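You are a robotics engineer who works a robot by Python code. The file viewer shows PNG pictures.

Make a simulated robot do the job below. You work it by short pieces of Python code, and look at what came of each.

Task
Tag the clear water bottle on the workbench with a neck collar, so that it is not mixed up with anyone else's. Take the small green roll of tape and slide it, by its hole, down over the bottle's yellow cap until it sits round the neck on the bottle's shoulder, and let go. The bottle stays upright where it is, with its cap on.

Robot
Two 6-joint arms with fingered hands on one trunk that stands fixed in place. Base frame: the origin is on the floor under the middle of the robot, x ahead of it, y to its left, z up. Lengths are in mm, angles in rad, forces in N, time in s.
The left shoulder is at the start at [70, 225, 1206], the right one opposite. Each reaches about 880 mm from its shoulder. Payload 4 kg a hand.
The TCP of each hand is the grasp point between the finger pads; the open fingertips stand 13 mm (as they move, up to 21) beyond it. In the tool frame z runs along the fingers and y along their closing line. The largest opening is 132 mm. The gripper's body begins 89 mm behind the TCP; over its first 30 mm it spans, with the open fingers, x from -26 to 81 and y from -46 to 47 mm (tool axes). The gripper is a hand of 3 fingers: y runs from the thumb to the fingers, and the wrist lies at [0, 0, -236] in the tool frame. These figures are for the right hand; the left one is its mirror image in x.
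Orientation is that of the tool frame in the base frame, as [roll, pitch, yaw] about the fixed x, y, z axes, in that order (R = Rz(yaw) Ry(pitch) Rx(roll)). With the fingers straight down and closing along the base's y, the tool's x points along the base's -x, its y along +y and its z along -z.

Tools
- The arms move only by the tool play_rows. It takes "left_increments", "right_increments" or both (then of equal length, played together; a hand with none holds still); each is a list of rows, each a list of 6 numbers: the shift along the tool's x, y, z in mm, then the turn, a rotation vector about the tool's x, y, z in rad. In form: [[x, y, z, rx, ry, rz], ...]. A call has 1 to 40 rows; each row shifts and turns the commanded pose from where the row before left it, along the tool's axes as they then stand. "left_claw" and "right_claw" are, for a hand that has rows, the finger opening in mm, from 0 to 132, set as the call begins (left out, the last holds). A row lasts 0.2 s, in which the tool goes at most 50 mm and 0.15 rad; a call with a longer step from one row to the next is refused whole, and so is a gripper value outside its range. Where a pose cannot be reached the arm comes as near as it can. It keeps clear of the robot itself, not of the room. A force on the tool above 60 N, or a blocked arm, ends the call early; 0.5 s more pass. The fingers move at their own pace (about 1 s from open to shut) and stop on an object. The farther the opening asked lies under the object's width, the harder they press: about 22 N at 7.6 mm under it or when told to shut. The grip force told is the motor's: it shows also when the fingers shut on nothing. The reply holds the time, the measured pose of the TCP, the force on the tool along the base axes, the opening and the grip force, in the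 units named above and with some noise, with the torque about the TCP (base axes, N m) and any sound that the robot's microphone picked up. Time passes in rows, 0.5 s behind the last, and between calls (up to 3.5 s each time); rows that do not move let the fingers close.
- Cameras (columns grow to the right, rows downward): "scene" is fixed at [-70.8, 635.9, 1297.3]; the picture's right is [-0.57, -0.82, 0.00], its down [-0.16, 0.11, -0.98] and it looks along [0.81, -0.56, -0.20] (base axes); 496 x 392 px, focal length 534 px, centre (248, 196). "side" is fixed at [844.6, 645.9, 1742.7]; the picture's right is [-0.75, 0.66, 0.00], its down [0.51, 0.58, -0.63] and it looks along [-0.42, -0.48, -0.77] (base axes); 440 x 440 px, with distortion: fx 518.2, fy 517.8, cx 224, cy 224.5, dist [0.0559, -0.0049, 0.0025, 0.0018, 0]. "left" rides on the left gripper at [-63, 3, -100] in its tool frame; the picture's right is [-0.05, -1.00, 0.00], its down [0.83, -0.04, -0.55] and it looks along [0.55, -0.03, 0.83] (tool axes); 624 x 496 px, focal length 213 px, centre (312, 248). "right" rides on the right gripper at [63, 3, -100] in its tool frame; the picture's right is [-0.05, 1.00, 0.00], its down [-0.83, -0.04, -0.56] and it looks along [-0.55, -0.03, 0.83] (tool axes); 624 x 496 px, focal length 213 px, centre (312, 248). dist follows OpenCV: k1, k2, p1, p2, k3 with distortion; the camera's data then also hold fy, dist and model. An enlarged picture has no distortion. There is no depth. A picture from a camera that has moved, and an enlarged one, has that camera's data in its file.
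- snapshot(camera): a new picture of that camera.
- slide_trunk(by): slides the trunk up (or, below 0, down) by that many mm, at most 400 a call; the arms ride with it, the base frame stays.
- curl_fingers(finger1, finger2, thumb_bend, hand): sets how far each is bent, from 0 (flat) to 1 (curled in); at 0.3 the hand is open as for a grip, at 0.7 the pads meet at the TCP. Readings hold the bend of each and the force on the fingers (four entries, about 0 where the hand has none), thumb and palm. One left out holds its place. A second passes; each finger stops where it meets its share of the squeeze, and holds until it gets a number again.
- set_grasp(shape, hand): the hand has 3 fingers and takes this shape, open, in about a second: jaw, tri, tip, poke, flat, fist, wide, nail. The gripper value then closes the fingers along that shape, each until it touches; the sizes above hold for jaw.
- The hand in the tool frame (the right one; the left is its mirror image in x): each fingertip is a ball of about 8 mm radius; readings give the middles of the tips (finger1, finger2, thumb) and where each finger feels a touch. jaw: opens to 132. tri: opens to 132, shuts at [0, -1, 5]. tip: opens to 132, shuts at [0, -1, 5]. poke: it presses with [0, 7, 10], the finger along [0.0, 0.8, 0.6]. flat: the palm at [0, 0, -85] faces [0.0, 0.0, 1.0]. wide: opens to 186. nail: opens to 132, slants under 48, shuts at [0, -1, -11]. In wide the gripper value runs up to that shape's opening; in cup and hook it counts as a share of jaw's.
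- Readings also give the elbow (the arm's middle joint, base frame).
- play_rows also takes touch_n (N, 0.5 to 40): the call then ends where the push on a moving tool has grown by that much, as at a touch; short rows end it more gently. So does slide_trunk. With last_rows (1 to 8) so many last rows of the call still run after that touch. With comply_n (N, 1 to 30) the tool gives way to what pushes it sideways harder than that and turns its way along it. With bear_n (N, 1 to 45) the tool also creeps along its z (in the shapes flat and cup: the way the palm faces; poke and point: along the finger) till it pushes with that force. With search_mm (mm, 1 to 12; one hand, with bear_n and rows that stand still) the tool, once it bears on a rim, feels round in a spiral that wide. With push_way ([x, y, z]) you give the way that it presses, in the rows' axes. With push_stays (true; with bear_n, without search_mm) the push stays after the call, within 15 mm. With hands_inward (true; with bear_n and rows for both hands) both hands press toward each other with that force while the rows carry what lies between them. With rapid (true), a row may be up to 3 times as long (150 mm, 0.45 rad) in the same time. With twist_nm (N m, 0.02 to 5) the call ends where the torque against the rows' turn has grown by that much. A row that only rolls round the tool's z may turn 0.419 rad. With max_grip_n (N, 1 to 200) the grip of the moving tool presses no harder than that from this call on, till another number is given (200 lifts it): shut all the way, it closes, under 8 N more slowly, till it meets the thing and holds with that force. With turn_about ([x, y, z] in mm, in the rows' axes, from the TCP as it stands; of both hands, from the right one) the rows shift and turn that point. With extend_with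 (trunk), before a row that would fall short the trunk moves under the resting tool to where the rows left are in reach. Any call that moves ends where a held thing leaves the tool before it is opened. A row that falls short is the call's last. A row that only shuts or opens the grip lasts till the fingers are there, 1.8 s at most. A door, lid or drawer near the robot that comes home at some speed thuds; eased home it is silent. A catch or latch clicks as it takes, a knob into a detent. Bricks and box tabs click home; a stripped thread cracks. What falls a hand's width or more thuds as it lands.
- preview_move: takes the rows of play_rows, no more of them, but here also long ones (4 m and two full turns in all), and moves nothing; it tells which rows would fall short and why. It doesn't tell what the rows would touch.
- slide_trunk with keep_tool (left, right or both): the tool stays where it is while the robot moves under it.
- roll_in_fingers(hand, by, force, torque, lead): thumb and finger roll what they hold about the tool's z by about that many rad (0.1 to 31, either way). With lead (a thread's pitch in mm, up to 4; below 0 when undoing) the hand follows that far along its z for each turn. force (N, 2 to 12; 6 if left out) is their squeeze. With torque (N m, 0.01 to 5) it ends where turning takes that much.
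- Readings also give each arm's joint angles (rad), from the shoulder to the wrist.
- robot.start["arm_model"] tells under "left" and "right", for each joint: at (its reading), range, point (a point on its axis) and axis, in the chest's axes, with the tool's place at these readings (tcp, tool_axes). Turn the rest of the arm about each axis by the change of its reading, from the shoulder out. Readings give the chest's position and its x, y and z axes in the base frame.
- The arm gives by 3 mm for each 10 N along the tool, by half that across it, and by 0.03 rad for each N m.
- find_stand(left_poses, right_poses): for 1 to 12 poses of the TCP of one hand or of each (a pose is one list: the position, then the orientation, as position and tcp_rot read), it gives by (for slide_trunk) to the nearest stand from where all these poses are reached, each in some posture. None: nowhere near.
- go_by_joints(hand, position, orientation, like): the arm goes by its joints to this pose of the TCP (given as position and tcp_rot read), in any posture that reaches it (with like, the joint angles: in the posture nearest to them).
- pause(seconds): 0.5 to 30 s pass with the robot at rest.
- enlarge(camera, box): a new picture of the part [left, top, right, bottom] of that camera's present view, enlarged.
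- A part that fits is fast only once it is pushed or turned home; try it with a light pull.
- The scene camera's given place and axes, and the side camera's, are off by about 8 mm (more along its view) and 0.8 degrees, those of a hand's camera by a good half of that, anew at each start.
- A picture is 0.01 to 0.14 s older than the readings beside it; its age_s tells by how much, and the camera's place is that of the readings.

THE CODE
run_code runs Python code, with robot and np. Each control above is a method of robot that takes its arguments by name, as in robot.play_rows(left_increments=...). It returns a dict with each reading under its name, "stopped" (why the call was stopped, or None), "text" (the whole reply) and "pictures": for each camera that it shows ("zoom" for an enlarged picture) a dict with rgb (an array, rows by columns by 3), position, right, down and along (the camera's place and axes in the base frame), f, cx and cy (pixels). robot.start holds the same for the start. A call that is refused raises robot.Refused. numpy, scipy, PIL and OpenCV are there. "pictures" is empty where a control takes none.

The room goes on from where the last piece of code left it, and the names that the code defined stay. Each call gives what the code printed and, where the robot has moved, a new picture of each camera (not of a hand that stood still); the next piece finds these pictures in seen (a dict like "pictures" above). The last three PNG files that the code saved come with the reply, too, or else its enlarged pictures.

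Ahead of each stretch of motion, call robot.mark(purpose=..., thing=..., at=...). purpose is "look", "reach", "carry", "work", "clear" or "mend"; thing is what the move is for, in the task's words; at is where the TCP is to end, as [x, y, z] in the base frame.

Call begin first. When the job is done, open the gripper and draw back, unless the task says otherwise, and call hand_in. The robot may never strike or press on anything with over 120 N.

Request:
begin()

```text
The code runs in /workdir/runs/start0.
clock: 0.0
left_position: [452.3, 457.0, 1328.3]
left_tcp_rot: [3.138, -0.06, 3.134]
left_ft_force: [0.3, -0.3, -0.2]
left_moment: [0.0, 0.01, 0.01]
left_grip_width: 131.8
left_finger_force: 0.1
left_shape: jaw
left_bend: [0.3, 0.3, 0.3]
left_finger forces: [0.1, 0.1, 0.0, 0.0, 0.1, 0.1]
left_fingertips: [[-11.8, 73.9, 5.1], [12.0, 73.8, 5.4], [0.0, -75.6, 3.8]]
left_joint angles: [3.0, 0.508, 0.0, 1.169, -0.527, -1.819, 1.365]
left_elbow: [139.2, 379.8, 1481.7]
right_position: [533.2, -108.0, 1241.4]
right_tcp_rot: [3.14, 0.0, 3.136]
right_ft_force: [0.4, 0.1, 0.3]
right_moment: [-0.01, 0.0, 0.0]
right_grip_width: 132.2
right_finger_force: 0.0
right_shape: jaw
right_bend: [0.3, 0.3, 0.3]
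right_finger forces: [0.0, 0.1, 0.0, 0.0, 0.0, 0.0]
right_fingertips: [[12.1, 74.3, 4.9], [-11.6, 74.1, 5.0], [-0.5, -74.6, 4.3]]
right_joint angles: [2.854, -0.288, 0.0, 1.388, 0.276, -1.44, -1.513]
right_elbow: [182.8, -135.2, 1495.1]
trunk travel left (down, up): [-739.0, 101.0]
chest position: [23.5, 0.4, 1207.3]
chest axes: [[0.9998, -0.0001, -0.0191], [0.0001, 1.0, 0.0], [0.0191, 0.0, 0.9998]]
at 0 s; pictures: scene, right, left, side
```

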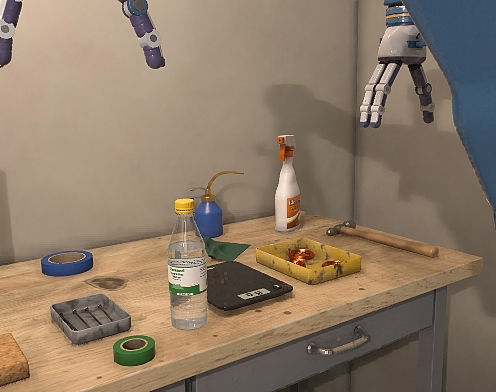

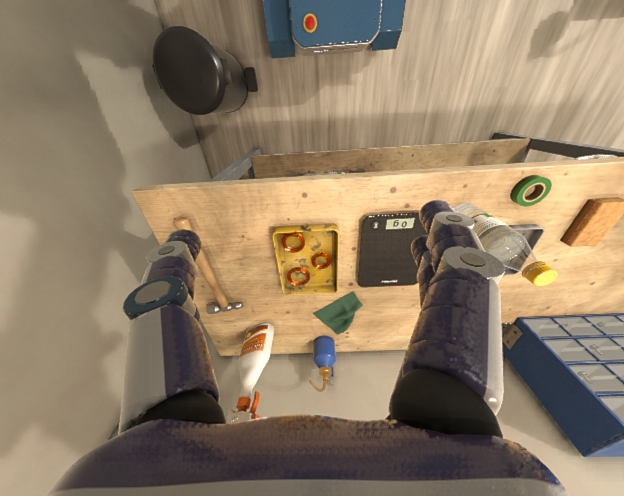

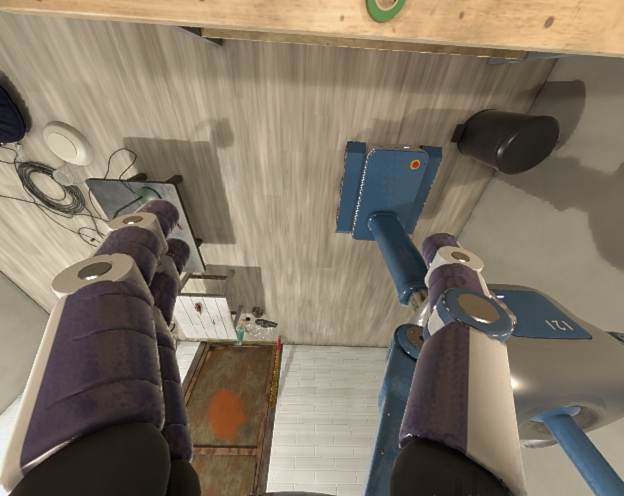

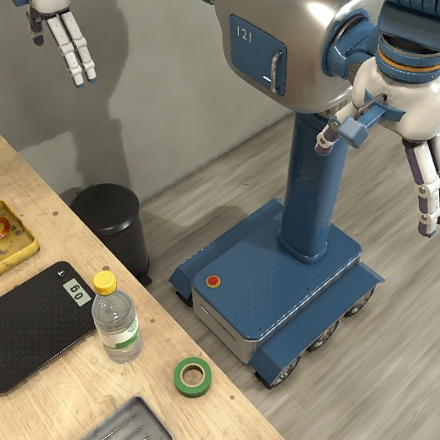

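```python
import json
print(robot.start.keys())
for k,p in robot.start['pictures'].items():
    print(k,{a:(b if a!='rgb' else b.shape) for a,b in p.items()})
print(json.dumps(robot.start['arm_model'],default=str)[:3000])
from PIL import Image
Z={}
for n,(c,b) in {'s1':('scene',[100,180,240,380]),'d1':('side',[80,260,230,410]),'r1':('right',[440,160,580,300])}.items():
    r=robot.enlarge(camera=c,box=b); p=r['pictures']['zoom']; Z[n]=p
    print(n,{a:(b if a!='rgb' else b.shape) for a,b in p.items()})
    Image.fromarray(p['rgb']).save(n+'.png')
```

```text
dict_keys(['stopped', 'text', 'clock', 'left_position', 'left_tcp_rot', 'left_ft_force', 'left_moment', 'left_grip_width', 'left_finger_force', 'left_shape', 'left_bend', 'left_finger forces', 'left_fingertips', 'left_joint angles', 'left_elbow', 'right_position', 'right_tcp_rot', 'right_ft_force', 'right_moment', 'right_grip_width', 'right_finger_force', 'right_shape', 'right_bend', 'right_finger forces', 'right_fingertips', 'right_joint angles', 'right_elbow', 'trunk travel left (down, up)', 'chest position', 'chest axes', 'pictures', 'arm_model'])
scene {'position': array([ -70.8,  635.9, 1297.3]), 'right': array([-0.5696, -0.8219,  0.    ]), 'down': array([-0.1642,  0.1138, -0.9798]), 'along': array([ 0.8054, -0.5581, -0.1998]), 'f': 533.8, 'cx': 248.0, 'cy': 196.0, 'age_s': 0.099, 'rgb': (392, 496, 3)}
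right {'position': array([ 469.6, -105. , 1343. ]), 'right': array([5.760e-02, 9.983e-01, 9.000e-04]), 'down': array([ 0.8301, -0.0485,  0.5554]), 'along': array([ 0.5546, -0.0313, -0.8316]), 'f': 213.0, 'cx': 312.0, 'cy': 248.0, 'age_s': 0.112, 'rgb': (496, 624, 3)}
left {'position': array([ 519.8,  460.3, 1425. ]), 'right': array([ 0.0453, -0.999 , -0.0071]), 'down': array([-0.7969, -0.0404,  0.6027]), 'along': array([-0.6024, -0.0217, -0.7979]), 'f': 213.0, 'cx': 312.0, 'cy': 248.0, 'age_s': 0.085, 'rgb': (496, 624, 3)}
side {'position': array([ 844.6,  645.9, 1742.7]), 'right': array([-0.7488,  0.6628,  0.    ]), 'down': array([ 0.5122,  0.5788, -0.6346]), 'along': array([-0.4206, -0.4752, -0.7729]), 'f': 518.2, 'cx': 224.0, 'cy': 224.5, 'fy': 517.8, 'dist': array([ 0.0559, -0.0049,  0.0025,  0.0018,  0.    ]), 'model': 'radial', 'age_s': 0.091, 'rgb': (440, 440, 3)}
{"left": {"at": [3.00092, 0.50824, 0.0, 1.16902, -0.52744, -1.81951, 1.36555], "range": [[-1.15192, 2.96706], [-0.40143, 2.56563], [0.0, 0.0], [0.03491, 2.51327], [-2.86234, 2.86234], [-2.00713, 2.00713], [-3.00197, 3.00197]], "point": [[47.0, 155.0, 1.4], [47.0, 225.0, 1.4], [57.2, 272.0, 85.3], [110.9, 381.9, 277.4], [199.2, 414.7, 325.9], [405.4, 455.7, 375.0], [404.2, 456.0, 320.1]], "axis": [[0.0, -1.0, 0.0], [-0.9926, 0.0, 0.1213], [0.0, 0.0, 0.0], [-0.059, 0.8737, -0.483], [-0.955, -0.1903, -0.2276], [0.1973, -0.9803, -0.0082], [0.0203, -0.0043, 0.9998]], "slides": [false, false, false, false, false, false, false], "tcp": [400.6, 456.8, 138.8], "tool_axes": [[-0.9998, 0.0065, 0.0204], [0.0065, 1.0, 0.0042], [-0.0203, 0.0043, -0.9998]]}, "right": {"at": [2.85396, -0.28711, 0.0, 1.38806, 0.27576, -1.43955, -1.51303], "range": [[-1.15192, 2.96706], [-0.40143, 2.56563], [0.0, 0.0], [0.03491, 2.51327],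 [-2.86234, 2.86234], [-2.00713, 2.00713], [-3.00197, 3.00197]], "point": [[47.0, -155.0, 1.3], [47.0, -225.0, 1.3], [71.6, -197.6, 90.8], [158.0, -133.7, 291.6], [261.3, -120.1, 310.9], [475.9, -109.0, 290.9], [478.0, -109.0, 235.9]], "axis": [[0.0, -1.0, 0.0], [0.9642, 0.0, -0.2654], [0.0, 0.0, 0.0], [-0.0752, 0.9591, -0.273], [0.9943, 0.0515, -0.093], [0.0519, -0.9987, 0.0019], [0.0382, 0.0001, -0.9993]], "slides": [false, false, false, false, false, false, false], "tcp": [484.9, -109.0, 54.7], "tool_axes": [[-0.9993, 0.0059, -0.0382], [0.0059, 1.0, 0.0003], [0.0382, 0.0001, -0.9993]]}}
s1 {'position': array([ -70.8,  635.9, 1297.3]), 'right': array([-0.5696, -0.8219,  0.    ]), 'down': array([-0.1642,  0.1138, -0.9798]), 'along': array([ 0.8054, -0.5581, -0.1998]), 'f': 1046.3, 'cx': 400.9, 'cy': 31.4, 'age_s': 0.099, 'rgb': (392, 496, 3)}
d1 {'position': array([ 844.6,  645.9, 1742.7]), 'right': array([-0.7488,  0.6628,  0.    ]), 'down': array([ 0.5122,  0.5788, -0.6346]), 'along': array([-0.4206, -0.4752, -0.7729]), 'f': 1524.9, 'cx': 422.2, 'cy': -102.5, 'age_s': 0.091, 'rgb': (440, 440, 3)}
r1 {'position': array([ 469.6, -105. , 1343. ]), 'right': array([5.760e-02, 9.983e-01, 9.000e-04]), 'down': array([ 0.8301, -0.0485,  0.5554]), 'along': array([ 0.5546, -0.0313, -0.8316]), 'f': 754.8, 'cx': -389.5, 'cy': 311.8, 'age_s': 0.112, 'rgb': (496, 624, 3)}
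at 0 s; pictures: s1.png, d1.png, r1.png
```

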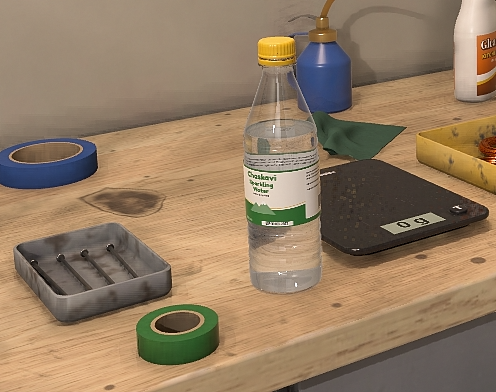

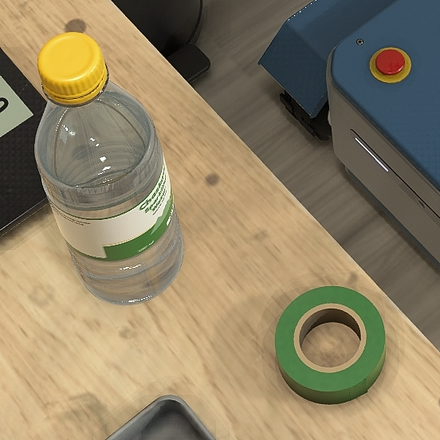

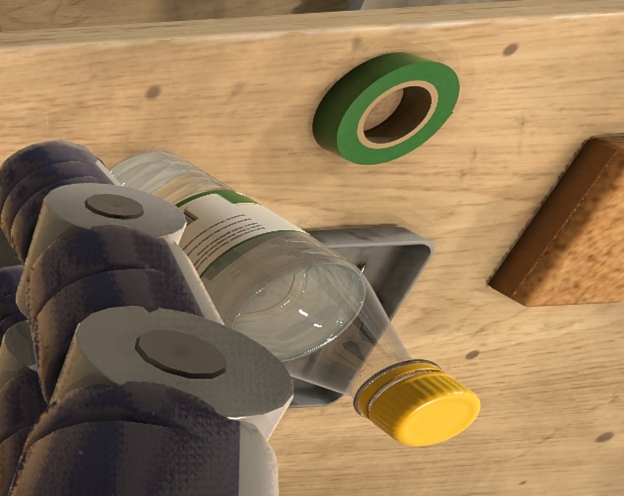

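```python
def enl(n,c,b):
    r=robot.enlarge(camera=c,box=b); p=r['pictures']['zoom']; Z[n]=p
    Image.fromarray(p['rgb']).save(n+'.png'); return p
enl('st',"scene",[94,320,176,385]);enl('dt',"side",[156,340,230,414]);enl('rt',"right",[480,150,584,232]);
```

```text
at 0 s; pictures: st.png, dt.png, rt.png
```

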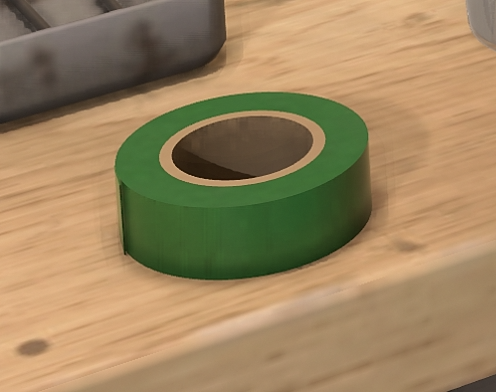

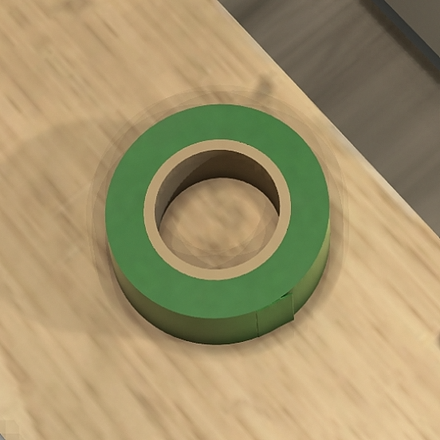

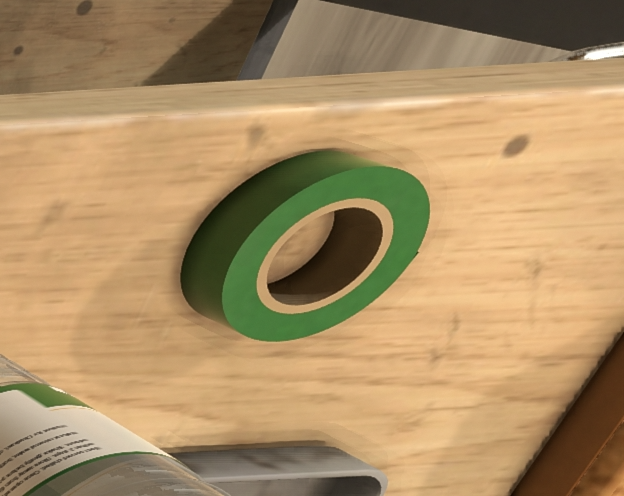

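```python
enl('sc',"scene",[144,190,226,255]);enl('dc',"side",[72,260,146,334]);enl('rc',"right",[484,225,588,307]);
```

```text
at 0 s; pictures: sc.png, dc.png, rc.png
```

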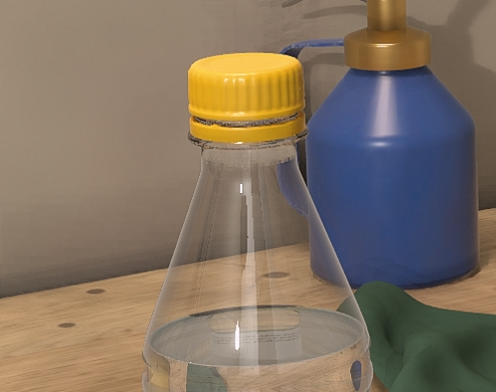

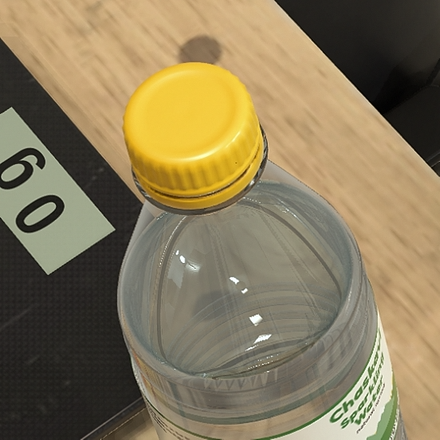

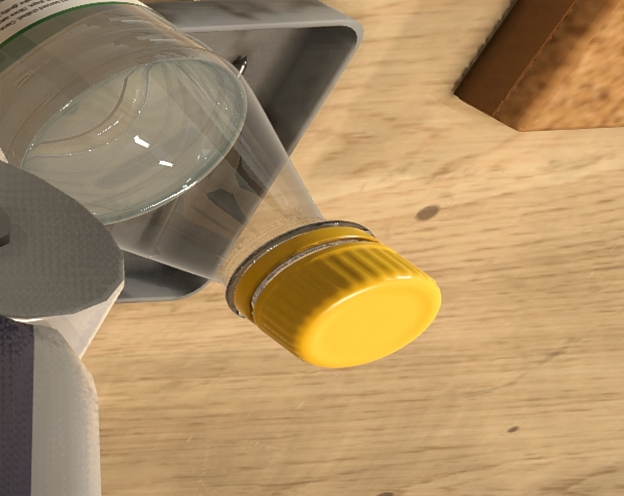

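```python
def ray(p,u,v):
    d=p['along']+p['right']*(u-p['cx'])/p['f']+p['down']*(v-p['cy'])/p['f']
    return np.array(p['position'],float),d/np.linalg.norm(d)
def tri(rs):
    A=np.zeros((3,3));b=np.zeros(3)
    for o,d in rs:
        M=np.eye(3)-np.outer(d,d);A+=M;b+=M@o
    x=np.linalg.solve(A,b)
    return x,[np.round((np.eye(3)-np.outer(d,d))@(o-x),1) for o,d in rs]
def proj(p,X):
    X=np.atleast_2d(X)-p['position'];z=X@p['along']
    return np.stack([p['cx']+p['f']*(X@p['right'])/z,p['cy']+p['f']*(X@p['down'])/z],1)
def onz(p,u,v,z):
    o,d=ray(p,u,v);return o+d*(z-o[2])/d[2]
T,e=tri([ray(Z['st'],242.5,148),ray(Z['dt'],217.5,210),ray(Z['rt'],325.5,255)]);print(T,e)
C,e=tri([ray(Z['sc'],245.5,65),ray(Z['dc'],189,111),ray(Z['rc'],371,322)]);print(C,e)
for n,pts in {'dt':[(105,212),(330,210),(155,210),(280,210)],'st':[(115,168),(369,130),(172,158),(314,138)]}.items():
    P=[onz(Z[n],*q,T[2]) for q in pts];print(n,np.linalg.norm(P[0]-P[1]),np.linalg.norm(P[2]-P[3]))
for n in ['sc','dc','rc']:
    print(n,'mm/px',np.dot(C-Z[n]['position'],Z[n]['along'])/Z[n]['f'])
for n in ['st','dt','rt']:
    print(n,'mm/px',np.dot(T-Z[n]['position'],Z[n]['along'])/Z[n]['f'])
```

```text
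[646.72345725 346.87841359 912.33224574] [array([ 1. ,  2.8, -0.2]), array([ 0.7, -2.8,  0.9]), array([-1.7,  0. , -0.6])]
[ 699.80592699  224.19101044 1112.24236457] [array([2.3, 4.3, 0.1]), array([-0.7, -3.5,  2.5]), array([-1.6, -0.8, -2.7])]
dt 63.1219844323714 35.08630258409647
st 63.35521372329923 35.36654846506257
sc mm/px 0.2756570937587945
dc mm/px 0.24224231615054673
rc mm/px 0.24193583517541659
st mm/px 0.25351419518648893
dt mm/px 0.2802925940663169
rt mm/px 0.34595335952892486
at 0 s; pictures: none, as the robot has not moved
```

```python
from scipy.spatial.transform import Rotation as Ro
from scipy.optimize import least_squares
def Rm(rpy): return Ro.from_euler('xyz',rpy).as_matrix()
def rpy(R): return Ro.from_matrix(R).as_euler('xyz')
R0=Rm([np.pi,0,np.pi])
def ori(yaw,tilt):
    # yaw about base z, then lean: fingers point forward (+x of the yawed frame) by tilt
    return Ro.from_euler('z',yaw).as_matrix()@Ro.from_euler('y',-tilt).as_matrix()@R0
for tilt in [0,0.1,0.17]:
  for yaw in [0]:
    R=ori(yaw,tilt);print(tilt,R[:,2])
    ps=[list(map(float,list(p)+list(rpy(R)))) for p in [(647,347,916),(660,320,1150),(700,224,1150),(700,224,1090),(690,224,1190)]]
    try: print(robot.find_stand(left_poses=ps)['text'])
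    except Exception as e: print(e)
am=robot.start['arm_model']['left']
def fk(q):
    R=np.eye(3);t=np.zeros(3)
    for i in range(7):
        a=np.array(am['axis'][i]);p=np.array(am['point'][i])
        if np.linalg.norm(a)<.5: continue
        Ri=Ro.from_rotvec(a/np.linalg.norm(a)*(q[i]-am['at'][i])).as_matrix()
        t=R@(p-Ri@p)+t;R=R@Ri
    return R@np.array(am['tcp'])+t,R@np.array(am['tool_axes']).T
for e in [0.035,.2,.4,.6,.8,1.169]:
    q=list(am['at']);q[3]=e;p,R=fk(q);print(e,np.linalg.norm(p-236*R[:,2]-np.array([47,225,1.4])))
```

```text
0 [ 1.49975978e-32  1.22464680e-16 -1.00000000e+00]
by: None
0.1 [ 9.98334166e-02  1.22464680e-16 -9.95004165e-01]
by: None
0.17 [ 1.69182349e-01  1.22464680e-16 -9.85584767e-01]
by: 100.0
0.035 640.8535364746268
0.2 642.6756222507337
0.4 639.0245672698188
0.6 628.9889873832119
0.8 612.6691742480447
1.169 566.6582072142211
at 0 s; pictures: scene, side
```

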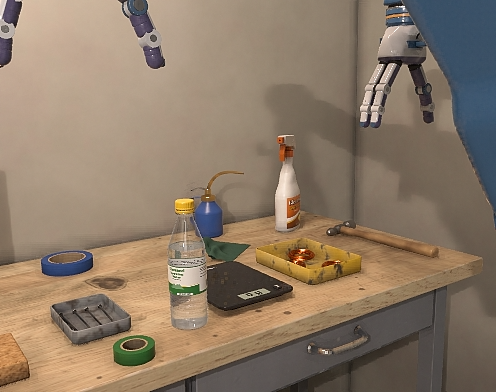

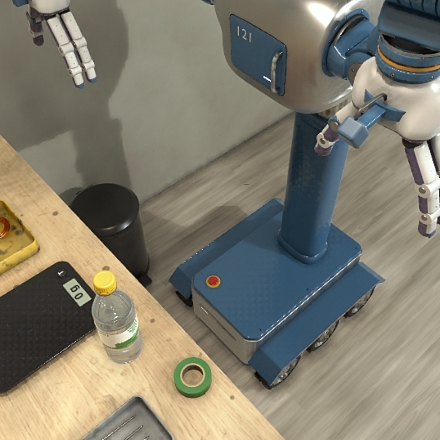

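```python
CP=np.array(robot.start['chest position']);CA=np.array(robot.start['chest axes']).T
lo=np.array(am['range'])[:,0];hi=np.array(am['range'])[:,1]
idx=[0,1,3,4,5,6]
def ik(p,R,dz=0,q0=None):
    q0=np.array(am['at'] if q0 is None else q0,float)
    def f(x):
        q=q0.copy();q[idx]=x;pp,RR=fk(q)
        return np.r_[CP+[0,0,dz]+CA@pp-p,200*Ro.from_matrix((CA@RR)@R.T).as_rotvec()]
    s=least_squares(f,np.clip(q0[idx],lo[idx]+1e-3,hi[idx]-1e-3),bounds=(lo[idx],hi[idx]))
    q=q0.copy();q[idx]=s.x
    return q,np.linalg.norm(s.fun)
print(CP+CA@fk(am['at'])[0])
for dz in [0,50,100]:
  for tilt in [0,.1,.17,.25]:
    print('dz',dz,'tilt',tilt)
    for p in [(647,347,916),(700,224,1150),(700,224,1090)]:
        q,e=ik(np.array(p),ori(0,tilt),dz);print('   ',p,np.round(q,2),round(e,1))
```

```text
[ 426.71664  457.15994 1338.42078]
dz 0 tilt 0
    (647, 347, 916) [ 1.98  0.24  0.    0.99 -0.11 -0.98  1.42] 0.0
    (700, 224, 1150) [ 1.94 -0.    0.    0.19  0.   -1.73  1.57] 7.6
    (700, 224, 1090) [ 1.93 -0.    0.    0.35  0.   -1.58  1.57] 0.0
dz 0 tilt 0.1
    (647, 347, 916) [ 2.06  0.26  0.    1.16 -0.13 -0.79  1.43] 0.0
    (700, 224, 1150) [ 2.14 -0.    0.    0.57  0.   -1.47  1.57] 0.0
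    (700, 224, 1090) [ 2.14 -0.    0.    0.75  0.   -1.28  1.57] 0.0
dz 0 tilt 0.17
    (647, 347, 916) [ 2.1   0.27  0.    1.26 -0.15 -0.67  1.44] 0.0
    (700, 224, 1150) [ 2.25 -0.    0.    0.78  0.   -1.3   1.57] 0.0
    (700, 224, 1090) [ 2.22 -0.    0.    0.92  0.   -1.13  1.57] 0.0
dz 0 tilt 0.25
    (647, 347, 916) [ 2.14  0.29  0.    1.36 -0.18 -0.53  1.45] 0.0
    (700, 224, 1150) [ 2.33 -0.    0.    0.95  0.   -1.13  1.57] 0.0
    (700, 224, 1090) [ 2.29 -0.    0.    1.07  0.   -0.98  1.57] 0.0
dz 50 tilt 0
    (647, 347, 916) [ 1.86  0.23  0.    0.93 -0.08 -0.92  1.4 ] 0.0
    (700, 224, 1150) [ 1.9  -0.    0.    0.25  0.   -1.65  1.57] 0.0
    (700, 224, 1090) [ 1.94 -0.    0.    0.53  0.   -1.41  1.57] 0.0
dz 50 tilt 0.1
    (647, 347, 916) [ 1.94  0.25  0.    1.11 -0.1  -0.73  1.4 ] 0.0
    (700, 224, 1150) [ 2.14 -0.    0.    0.73  0.   -1.31  1.57] 0.0
    (700, 224, 1090) [ 2.09 -0.    0.    0.83  0.   -1.16  1.57] 0.0
dz 50 tilt 0.17
    (647, 347, 916) [ 1.99  0.27  0.    1.21 -0.11 -0.6   1.41] 0.0
    (700, 224, 1150) [ 2.22 -0.    0.    0.9   0.   -1.16  1.57] 0.0
    (700, 224, 1090) [ 2.17 -0.    0.    0.98  0.   -1.02  1.57] 0.0
dz 50 tilt 0.25
    (647, 347, 916) [ 2.03  0.28  0.    1.31 -0.13 -0.46  1.41] 0.0
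    (700, 224, 1150) [ 2.3  -0.    0.    1.05  0.   -1.    1.57] 0.0
    (700, 224, 1090) [ 2.23 -0.    0.    1.12  0.   -0.86  1.57] 0.0
dz 100 tilt 0
    (647, 347, 916) [ 1.73  0.22  0.    0.83 -0.04 -0.89  1.38] 0.0
    (700, 224, 1150) [ 1.95 -0.    0.    0.51  0.   -1.44  1.57] 0.0
    (700, 224, 1090) [ 1.89 -0.    0.    0.59  0.   -1.3   1.57] 0.0
dz 100 tilt 0.1
    (647, 347, 916) [ 1.81  0.24  0.    1.02 -0.05 -0.69  1.38] 0.0
    (700, 224, 1150) [ 2.1  -0.    0.    0.82  0.   -1.18  1.57] 0.0
    (700, 224, 1090) [ 2.03 -0.    0.    0.87  0.   -1.06  1.57] 0.0
dz 100 tilt 0.17
    (647, 347, 916) [ 1.86  0.25  0.    1.13 -0.06 -0.55  1.37] 0.0
    (700, 224, 1150) [ 2.18 -0.    0.    0.97  0.   -1.04  1.57] 0.0
    (700, 224, 1090) [ 2.09 -0.    0.    1.01  0.   -0.92  1.57] 0.0
dz 100 tilt 0.25
    (647, 347, 916) [ 1.9   0.27  0.    1.24 -0.05 -0.41  1.35] 0.0
    (700, 224, 1150) [ 2.25 -0.    0.    1.11  0.   -0.88  1.57] 0.0
    (700, 224, 1090) [ 2.16 -0.    0.    1.14  0.   -0.77  1.57] 0.0
at 0 s; pictures: none, as the robot has not moved
```

```python
def rows_between(p0,Ra,p1,Rb,n):
    rv=Ro.from_matrix(Ra.T@Rb).as_rotvec();out=[];R=Ra.copy()
    for i in range(n):
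        out.append(list(map(float,np.r_[R.T@(np.array(p1)-p0)/n,rv/n])));R=R@Ro.from_rotvec(rv/n).as_matrix()
    return out
p0=np.array(robot.start['left_position']);Rs=Rm(robot.start['left_tcp_rot'])
for tilt in [0,.1,.17,.25,.35]:
    R=ori(0,tilt);o=[]
    for p in [(647,347,916),(700,224,1150),(700,224,1090),(690,224,1190)]:
        o.append(robot.find_stand(left_poses=[list(map(float,list(p)+list(rpy(R))))])['text'])
    print(tilt,o)
for tilt in [0,.17,.25]:
    R=ori(0,tilt)
    W=[p0,np.array([647,347,1000]),np.array([647,347,916]),np.array([650,340,1150]),np.array([700,224,1150]),np.array([700,224,1090])]
    rows=rows_between(W[0],Rs,W[1],R,5)
    for a,b in zip(W[1:-1],W[2:]): rows+=rows_between(a,R,b,R,3)
    print(tilt,robot.preview_move(left_increments=rows)['text'])
sp=robot.start['pictures']
for t in robot.start['left_fingertips']:
    X=p0+Rs@np.array(t);print(proj(sp['side'],X),proj(sp['scene'],X))
```

```text
0 ['by: 0.0', 'by: None', 'by: None', 'by: None']
0.1 ['by: 0.0', 'by: None', 'by: 100.0', 'by: 100.0']
0.17 ['by: 0.0', 'by: 100.0', 'by: 100.0', 'by: 100.0']
0.25 ['by: 0.0', 'by: 100.0', 'by: 100.0', 'by: 100.0']
0.35 ['by: 0.0', 'by: 100.0', 'by: 100.0', 'by: 100.0']
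0 left hand would fall short: row 14, 15 (row 14: the arm is stretched; short by 25.0 mm and 0.0 rad; another posture of the arm reaches the last pose; with extend_with the robot looks for a place from which the rows are in reach)
left fingertips at the last pose, as now bent (base frame): [[711.0, 298.0, 1086.0], [687.0, 298.0, 1086.0], [699.0, 149.0, 1087.0]]
0.17 every row is in reach
left fingertips at the last pose, as now bent (base frame): [[712.0, 298.0, 1088.0], [688.0, 298.0, 1084.0], [700.0, 149.0, 1087.0]]
0.25 every row is in reach
left fingertips at the last pose, as now bent (base frame): [[712.0, 298.0, 1089.0], [689.0, 298.0, 1083.0], [700.0, 149.0, 1087.0]]
[[424.34988494 229.42281695]] [[ 7.33809568 58.53956596]]
[[437.90585899 217.19991279]] [[12.75498161 56.02388678]]
[[324.41554097 149.54376958]] [[163.39015285  60.83759088]]
at 0 s; pictures: scene, side
```

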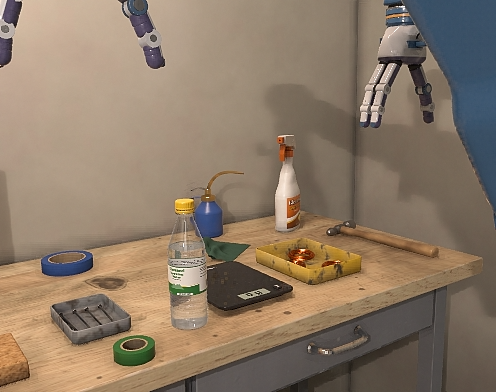

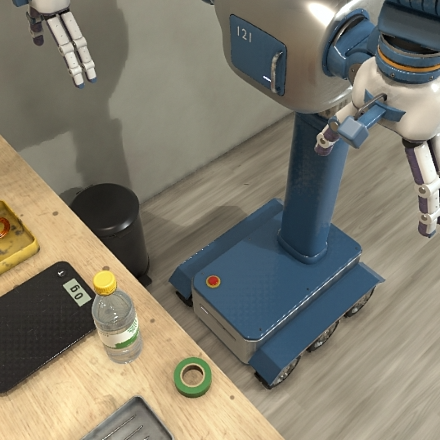

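```python
RG=ori(0,0.2)
S={'p':p0.copy(),'R':Rs.copy()}
def path_rows(P,R1=None):
    # P: list of absolute points, one for each row
    Ra=S['R'];R1=Ra if R1 is None else R1
    P=[np.array(x,float) for x in P];L=np.cumsum([np.linalg.norm(b-a) for a,b in zip([S['p']]+P[:-1],P)])
    fr=np.diff(np.r_[0,L/L[-1]]) if L[-1]>0 else np.ones(len(P))/len(P)
    rv=Ro.from_matrix(Ra.T@R1).as_rotvec();R=Ra.copy();p=S['p'];rows=[]
    for x,f in zip(P,fr):
        rows.append(list(map(float,np.r_[R.T@(x-p),rv*f])));R=R@Ro.from_rotvec(rv*f).as_matrix();p=x
    return rows,p,R
def bez(ctrl,n):
    t=np.linspace(0,1,400)[:,None];C=[np.array(c,float)[None,:]*np.ones_like(t) for c in ctrl]
    while len(C)>1: C=[a*(1-t)+b*t for a,b in zip(C[:-1],C[1:])]
    C=C[0];s=np.r_[0,np.cumsum(np.linalg.norm(np.diff(C,axis=0),axis=1))]
    u=np.arange(1,n+1)/n;u=0.35*u+0.65*(3*u**2-2*u**3)
    return [np.array([np.interp(a*s[-1],s,C[:,k]) for k in range(3)]) for a in u]
LOG=[]
def play(P,R1=None,**kw):
    rows,p,R=path_rows(P,R1)
    r=robot.play_rows(left_increments=rows,**kw);S['p']=p;S['R']=R;S['r']=r;LOG.append(r)
    print({k:r[k] for k in ['stopped','clock','left_position','left_tcp_rot','left_ft_force','left_moment','left_grip_width','left_finger_force','left_finger forces','left_fingertips','left_joint angles','chest position']});print('cmd',np.round(p,1),np.round(rpy(R),3))
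    return r
tgt=[646,347,985]
P=bez([S['p'],[640,352,1130],tgt],12)
rows,_,_=path_rows(P,RG);print(np.round([np.linalg.norm(r[:3]) for r in rows]))
print(robot.preview_move(left_increments=rows)['text'])
robot.mark(purpose='reach',thing='small green roll of tape',at=tgt)
r=play(P,RG,left_claw=90)
```

```text
[18. 27. 35. 40. 44. 46. 46. 44. 40. 35. 27. 18.]
every row is in reach
left fingertips at the last pose, as now bent (base frame): [[658.0, 421.0, 983.0], [635.0, 421.0, 978.0], [646.0, 272.0, 982.0]]
{'stopped': None, 'clock': 3.6, 'left_position': [646.7, 347.7, 986.0], 'left_tcp_rot': [-3.137, 0.201, 3.139], 'left_ft_force': [-0.8, 0.5, 0.1], 'left_moment': [0.02, 0.01, 0.02], 'left_grip_width': 87.0, 'left_finger_force': 0.0, 'left_finger forces': [0.0, 0.1, 0.0, 0.1, 0.0, 0.0], 'left_fingertips': [[-12.4, 53.1, 5.3], [12.1, 52.4, 4.9], [0.6, -54.1, 4.0]], 'left_joint angles': [2.354, 0.319, 0.0, 1.44, -0.262, -0.689, 1.499], 'chest position': [23.7, -0.4, 1206.0]}
cmd [646. 347. 985.] [3.142 0.2   3.142]
at 4 s; pictures: scene, left, side
```

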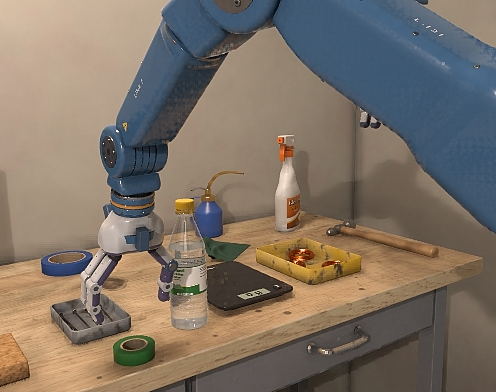

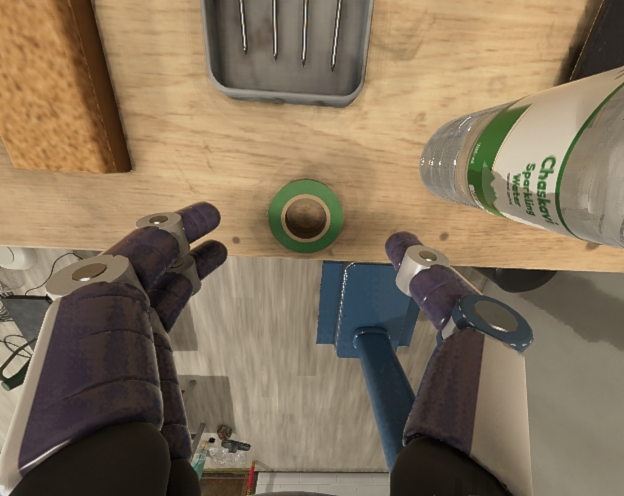

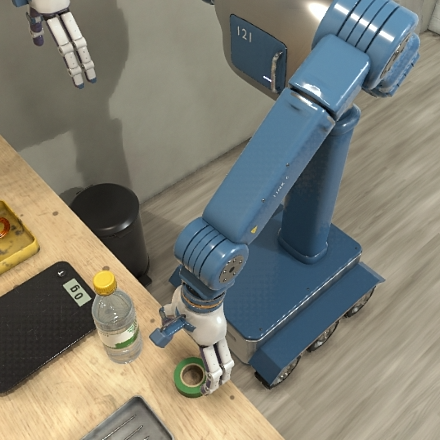

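```python
enl('l1',"left",[254,175,358,257]);enl('s2',"scene",[70,255,200,375]);enl('l1b',"left",[170,150,440,300])
print(Z['l1']['position'],Z['l1']['along'])
def hand(r):
    return np.array(r['left_position']),Rm(r['left_tcp_rot'])
ph,Rh=hand(r)
for t in r['left_fingertips']:
    X=ph+Rh@np.array(t);print(np.round(X,1),proj(Z['s2'],X),proj(Z['l1b'],X))
print(proj(Z['l1'],T),proj(Z['s2'],T))
```

```text
[ 687.3  352.7 1096.8] [-0.3778 -0.0295 -0.9254]
[660.1 400.7 983. ] [[120.17844273 166.29918614]] [[109.48552838 215.83290052]]
[636.  400.1 978.5] [[140.87014221 193.72560605]] [[130.14211134 304.3308256 ]]
[646.7 293.6 982.2] [[350.15462131 125.83125988]] [[550.94452129 286.88250739]]
[[358.86857856 219.5615598 ]] [[251.39171142 291.23028682]]
at 4 s; pictures: l1.png, s2.png, l1b.png
```

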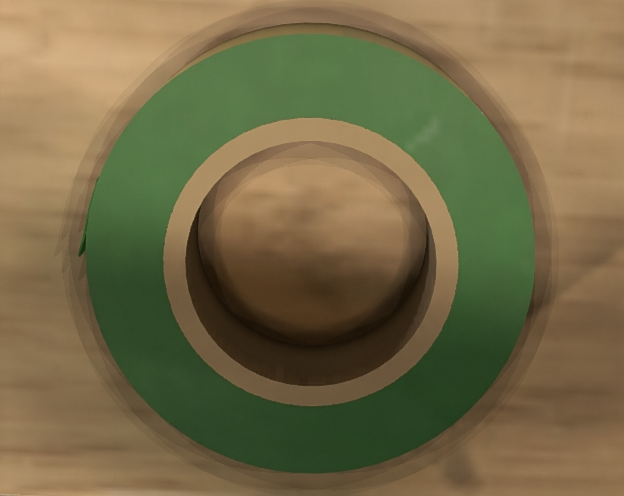

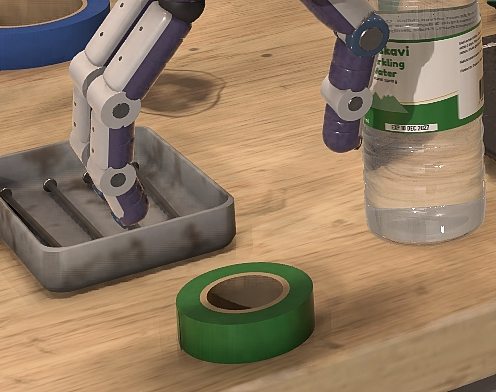

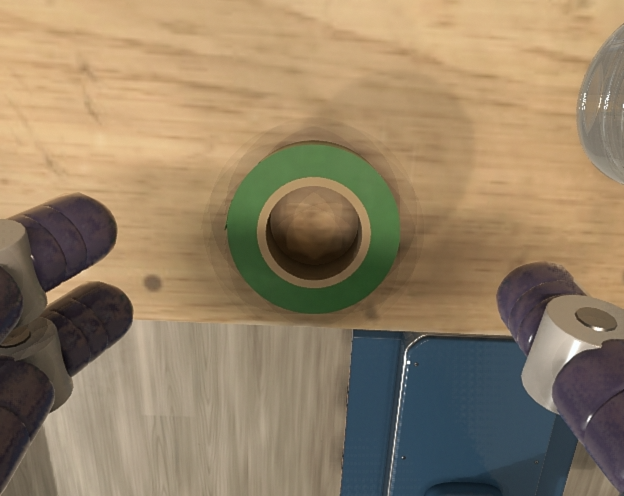

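```python
enl('s3',"scene",[75,280,135,330]);enl('s4',"scene",[135,265,195,315]);enl('d3',"side",[165,335,240,410])
for n in ['s3','s4','d3']:
    print(n,Z[n]['f'],[np.round(proj(Z[n],ph+Rh@np.array(t)),1) for t in r['left_fingertips']])
```

```text
s3 4185.0 [array([[176.5, 203. ]]), array([[226.2, 268.8]]), array([[728.4, 105.9]])]
s4 4185.0 [array([[-293.9,  320.6]]), array([[-244.2,  386.4]]), array([[258. , 223.5]])]
d3 3053.1 [array([[251.2, 313.9]]), array([[320.5, 259.3]]), array([[35.5, -0.4]])]
at 4 s; pictures: s3.png, s4.png, d3.png
```

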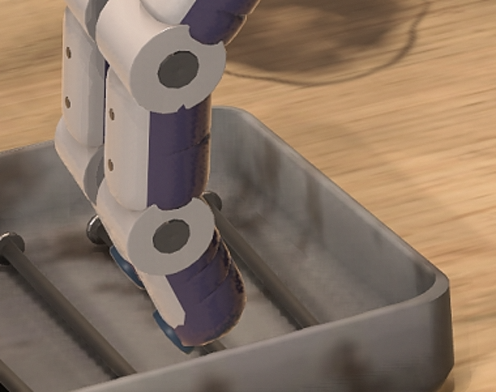

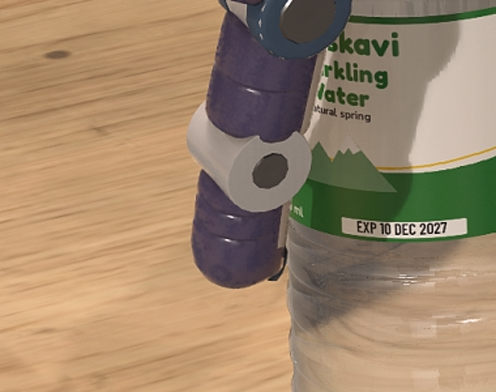

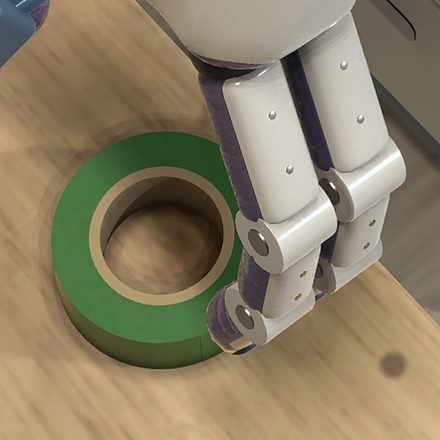

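```python
enl('l3',"left",[150,185,260,295]);enl('l4',"left",[350,205,460,292]);enl('r3',"right",[470,130,624,260])
for n in ['l3','l4','r3']:
    print(n,Z[n]['f'],[np.round(proj(Z[n],ph+Rh@np.array(t)),1) for t in r['left_fingertips']])
```

```text
l3 960.6 [array([[367.8, 117.6]]), array([[408.1, 290.2]]), array([[1229. ,  256.2]])]
l4 1208.5 [array([[-752.4,   35.7]]), array([[-701.7,  252.9]]), array([[331.1, 210.1]])]
r3 812.8 [array([[514.5, 311. ]]), array([[537.3, 259.2]]), array([[296.1, 296.7]])]
at 4 s; pictures: l3.png, l4.png, r3.png
```

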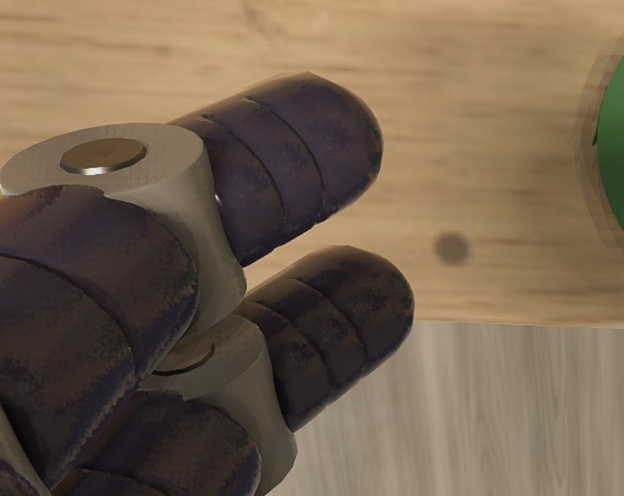

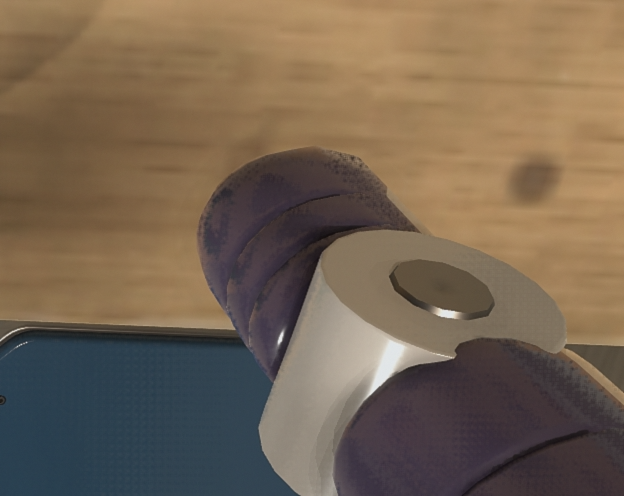

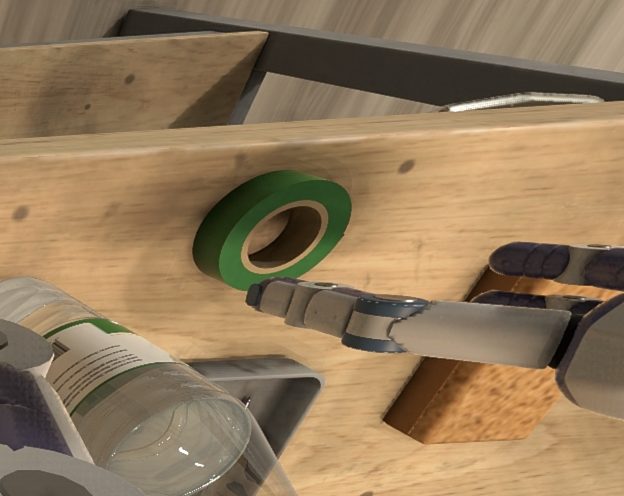

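```python
import cv2
from scipy.ndimage import map_coordinates, gaussian_filter
CAM={'s':'scene','d':'side','r':'right','l':'left'}
def cor(p,c):
    # c: 6 numbers, shift and turn in the camera's own axes
    M=np.stack([p['right'],p['down'],p['along']],1);U,_,Vt=np.linalg.svd(M);M=U@Vt
    M2=M@Ro.from_rotvec(c[3:]).as_matrix()
    q=dict(p);q['position']=np.array(p['position'])+M@c[:3];q['right'],q['down'],q['along']=M2.T;return q
def ring(c,rad,n=180,R=np.eye(3)):
    a=np.linspace(0,2*np.pi,n,endpoint=False);return np.array(c)+(np.stack([np.cos(a),np.sin(a),0*a],1)*rad)@R.T
def green_edges(p):
    im=p['rgb'].astype(float);g=gaussian_filter(im[...,1]-im[...,0],0.8)
    m=(g>8).astype(np.uint8)
    cs,h=cv2.findContours(m,cv2.RETR_CCOMP,cv2.CHAIN_APPROX_NONE)
    k=max(range(len(cs)),key=lambda i:cv2.contourArea(cs[i]))
    inn=[i for i in range(len(cs)) if h[0][i][3]==k]
    j=max(inn,key=lambda i:cv2.contourArea(cs[i]))
    return cs[k][:,0]+.5,cs[j][:,0]+.5
E={n:green_edges(Z[n]) for n in ['st','dt','rt','l1']}
for n in E: print(n,cv2.fitEllipse(E[n][1].astype(np.float32)))
from scipy.spatial import ConvexHull
def sdist(poly,pts):
    eq=ConvexHull(poly).equations;return (pts@eq[:,:2].T+eq[:,2]).max(1)
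kn={'A':[('r3',406,166),('rt',516,146),('l3',451,248),('d3',392,364),('st',33,348)],
    'B':[('r3',20,213),('r1',153,92),('l4',533,179),('d1',212,180)],
    'C':[('l1',457,468),('dt',264,82),('rt',256,133),('st',408,247)]}
cap=[('sc',245.5,65),('dc',189,111),('rc',371,322)]
tipobs=[('s3',1,207,308),('s4',2,237,245),('d3',0,238,325),('l3',0,312,145),('l3',1,352,307),('l4',2,292,238),('r3',2,263,297),('r3',1,506,259),('r3',0,487,308)]
tips0=np.array(r['left_fingertips']);ph1,Rh1=ph.copy(),Rh.copy()
sig={'s':[5,5,8,.008,.008,.008],'d':[5,5,8,.008,.008,.008],'r':[3,3,4.5,.005,.005,.005],'l':[3,3,4.5,.005,.005,.005]}
def unpack(x):
    return {k:x[6*i:6*i+6] for i,k in enumerate('sdrl')},x[24:27],x[27],x[28],x[29],x[30:33],x[33:39].reshape(3,2),x[39:41]
def mmpx(p,X): return np.dot(X-p['position'],p['along'])/p['f']
def res(x,verbose=False):
    c,Tt,Ro_,Rc,H,Cc,K,dz=unpack(x);out=[c[k]/np.array(sig[k]) for k in 'sdrl']
    cam=lambda n:cor(Z[n],c[n[0]])
    for n,(o,i) in E.items():
        p=cam(n);s=mmpx(p,Tt)
        o=o[::len(o)//30];i=i[::len(i)//30]
        a=sdist(proj(p,np.r_[ring(Tt,Ro_),ring(Tt-[0,0,H],Ro_)]),o)*s;b=sdist(proj(p,ring(Tt,Rc)),i)*s
        if verbose: print(n,a.std().round(2),b.std().round(2),a.mean().round(2),b.mean().round(2))
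        out+=[a/.6,b/.3]
    for j,k in enumerate('ABC'):
        X=np.r_[K[j],Tt[2]-H]
        for n,u,v in kn[k]:
            p=cam(n);e=(proj(p,X)[0]-[u,v])*mmpx(p,X);out.append(e/.6)
            if verbose: print(k,n,e.round(1))
    for n,u,v in cap:
        p=cam(n);e=(proj(p,Cc)[0]-[u,v])*mmpx(p,Cc);out.append(e/.6)
        if verbose: print('cap',n,e.round(1))
    for n,j,u,v in tipobs:
        X=ph1+Rh1@(tips0[j]+[0,0,dz[int(j==2)]]);p=cam(n);e=(proj(p,X)[0]-[u,v])*mmpx(p,X);out.append(e/1.2)
        if verbose: print('tip',n,j,e.round(1))
    out.append(dz/5)
    return np.concatenate(out)
K0=[tri([ray(Z[n],u,v) for n,u,v in kn[k]])[0] for k in 'ABC'];print(K0)
x0=np.r_[np.zeros(24),T,31.5,20.5,19,C,np.array(K0)[:,:2].ravel(),0,0]
sol=least_squares(res,x0,loss='soft_l1',x_scale=np.r_[np.tile([1,1,1,.002,.002,.002],4),np.ones(17)])
res(sol.x,True);np.set_printoptions(suppress=True,precision=3)
for a in unpack(sol.x): print(a)
print(np.sqrt(np.diag(np.linalg.inv(sol.jac.T@sol.jac)))[24:])
```

```text
st ((242.23890686035156, 148.47064208984375), (74.9039077758789, 168.98997497558594), 82.19354248046875)
dt ((217.33740234375, 209.80636596679688), (140.62393188476562, 148.93972778320312), 71.13429260253906)
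rt ((324.9718933105469, 256.03326416015625), (88.87918853759766, 158.031982421875), 54.24543380737305)
l1 ((310.8397216796875, 261.9830322265625), (290.29571533203125, 297.185302734375), 97.87786102294922)
[array([615.96392405, 414.5691201 , 894.50454665]), array([628.64086835, 211.06361514, 895.25503119]), array([605.80954031, 322.02540729, 895.92086263])]
st 1.22 0.09 -0.31 0.01
dt 1.84 0.09 -0.51 -0.05
rt 2.7 0.11 -1.89 0.09
l1 0.53 0.06 0.14 -0.03
A r3 [0.3 1. ]
A rt [0.4 0.4]
A l3 [0.2 0.6]
A d3 [ 0.1 -0.2]
A st [ 0.2 -0.3]
B r3 [0.2 0.5]
B r1 [0.2 0.3]
B l4 [0.4 0.2]
B d1 [ 0.3 -0.4]
C l1 [0.7 1.2]
C dt [0.1 1.5]
C rt [0.3 0.3]
C st [ 0.2 -0.3]
cap sc [ 0.2 -0.3]
cap dc [-0.   0.4]
cap rc [ 0.  -0.2]
tip s3 1 [-0.3  0.3]
tip s4 2 [1.1 1.4]
tip d3 0 [-1.6 -0.2]
tip l3 0 [ 0.3 -2.1]
tip l3 1 [ 1.1 -0.4]
tip l4 2 [ 0.6 -1. ]
tip r3 2 [ 4.  -0.8]
tip r3 1 [ 1.5 -0.4]
tip r3 0 [0.1 0.6]
{'s': array([ 0.614, -2.085,  9.381,  0.   ,  0.004,  0.016]), 'd': array([-0.444,  0.981,  8.417,  0.001,  0.007,  0.002]), 'r': array([ 6.91 ,  1.112, -5.425, -0.001, -0.   ,  0.   ]), 'l': array([ 3.683, -1.555,  2.923, -0.   ,  0.007, -0.001])}
[642.961 348.52  922.153]
30.25185836767957
20.40807527701045
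18.33602069919429
[ 694.035  226.389 1117.759]
[[614.698 413.296]
 [627.539 215.859]
 [604.945 322.655]]
[-0.482 -0.519]
[0.791 0.663 2.875 0.259 0.167 0.261 1.265 1.539 2.392 0.882 0.767 1.007
 1.561 0.928 0.895 2.696 2.807]
at 4 s; pictures: none, as the robot has not moved
```

```python
OUT={'st':[(115,172),(369,135),(371,205),(124,250),(215,279),(300,266),(270,92),(180,107)],
     'dt':[(105,215),(330,210),(219,104),(222,344),(145,314),(140,137),(298,138)],
     'rt':[(181,277),(430,210),(325,149),(275,341),(240,187),(380,298)],
     'l1':[(86,255),(535,260),(311,473),(312,23)]}
def res(x,verbose=False):
    c,Tt,Ro_,Rc,H,Cc,K,dz=unpack(x);out=[c[k]/np.array(sig[k]) for k in 'sdrl']
    cam=lambda n:cor(Z[n],c[n[0]])
    for n,(o,i) in E.items():
        p=cam(n);s=mmpx(p,Tt)
        o=np.array(OUT[n],float);i=i[::len(i)//12]
        a=sdist(proj(p,np.r_[ring(Tt,Ro_),ring(Tt-[0,0,H],Ro_)]),o)*s;b=sdist(proj(p,ring(Tt,Rc)),i)*s
        if verbose: print(n,a.std().round(2),b.std().round(2),a.mean().round(2),b.mean().round(2))
        out+=[a/.5,b/.3]
    for j,k in enumerate('ABC'):
        X=np.r_[K[j],Tt[2]-H]
        for n,u,v in kn[k]:
            p=cam(n);e=(proj(p,X)[0]-[u,v])*mmpx(p,X);out.append(e/.6)
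            if verbose: print(k,n,e.round(1))
    for n,u,v in cap:
        p=cam(n);e=(proj(p,Cc)[0]-[u,v])*mmpx(p,Cc);out.append(e/.6)
        if verbose: print('cap',n,e.round(1))
    for n,j,u,v in tipobs:
        X=ph1+Rh1@(tips0[j]+[0,0,dz[int(j==2)]]);p=cam(n);e=(proj(p,X)[0]-[u,v])*mmpx(p,X);out.append(e/1.2)
        if verbose: print('tip',n,j,e.round(1))
    out.append(dz/5)
    return np.concatenate(out)
sol=least_squares(res,x0,x_scale=np.r_[np.tile([1,1,1,.002,.002,.002],4),np.ones(17)])
res(sol.x,True)
for a in unpack(sol.x): print(a)
print(np.sqrt(np.diag(np.linalg.inv(sol.jac.T@sol.jac)))[24:])
```

```text
st 0.2 0.09 0.07 0.02
dt 0.4 0.08 -0.14 -0.07
rt 0.42 0.09 0.01 0.08
l1 0.06 0.06 0.05 -0.01
A r3 [0.2 0.7]
A rt [0.3 0.1]
A l3 [0.4 0.4]
A d3 [ 0.2 -0. ]
A st [ 0.2 -0.1]
B r3 [0.  0.3]
B r1 [ 0. -0.]
B l4 [0.1 0. ]
B d1 [ 0.3 -0.1]
C l1 [0.8 0.9]
C dt [0.1 1.5]
C rt [-0. -0.]
C st [ 0.3 -0.1]
cap sc [ 0.3 -0.2]
cap dc [0.1 0.4]
cap rc [0. 0.]
tip s3 1 [ 0.2 -0.2]
tip s4 2 [0.9 2.2]
tip d3 0 [-1.9 -0.6]
tip l3 0 [ 0.7 -1.7]
tip l3 1 [ 1.6 -0.3]
tip l4 2 [ 0.  -1.4]
tip r3 2 [ 3.1 -0.9]
tip r3 1 [ 1.3 -0.2]
tip r3 0 [-0.1  0.8]
{'s': array([ 0.957, -1.146,  4.126,  0.002,  0.005,  0.017]), 'd': array([-0.727, -0.624,  4.068,  0.   ,  0.008,  0.002]), 'r': array([ 4.94 ,  0.604, -6.073, -0.003,  0.001,  0.   ]), 'l': array([ 3.972, -2.522,  2.468, -0.005,  0.005, -0.002])}
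[642.989 348.803 921.285]
30.879273116554415
20.53353785352606
18.789359234677114
[ 694.084  225.77  1118.007]
[[614.475 414.067]
 [627.499 215.558]
 [604.67  322.706]]
[-0.2    1.046]
[0.64  0.464 2.351 0.174 0.097 0.24  1.014 0.945 2.038 0.705 0.625 0.833
 0.82  0.727 0.587 2.261 2.327]
at 4 s; pictures: none, as the robot has not moved
```

```python
tgt=[641.5,348.3,930]
robot.mark(purpose='reach',thing='small green roll of tape',at=tgt)
r=play(bez([S['p'],[641.5,348.3,960],tgt],4))
ph2,Rh2=hand(r);tips2=np.array(r['left_fingertips'])
enl('s5',"scene",[90,305,180,376]);enl('l5',"left",[215,180,405,331]);enl('r5',"right",[490,145,624,250])
```

```text
{'stopped': None, 'clock': 4.8, 'left_position': [641.3, 349.4, 930.7], 'left_tcp_rot': [-3.137, 0.199, 3.141], 'left_ft_force': [-1.2, 0.6, 0.0], 'left_moment': [0.03, -0.05, 0.03], 'left_grip_width': 87.0, 'left_finger_force': 0.1, 'left_finger forces': [0.0, 0.0, 0.0, 0.0, 0.0, 0.0], 'left_fingertips': [[-12.4, 53.1, 5.3], [12.1, 52.4, 4.9], [0.6, -54.1, 4.0]], 'left_joint angles': [2.251, 0.323, 0.0, 1.45, -0.255, -0.576, 1.492], 'chest position': [24.0, -0.2, 1206.0]}
cmd [641.5 348.3 930. ] [3.142 0.2   3.142]
at 5 s; pictures: scene, left, side, s5.png, l5.png, r5.png
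```

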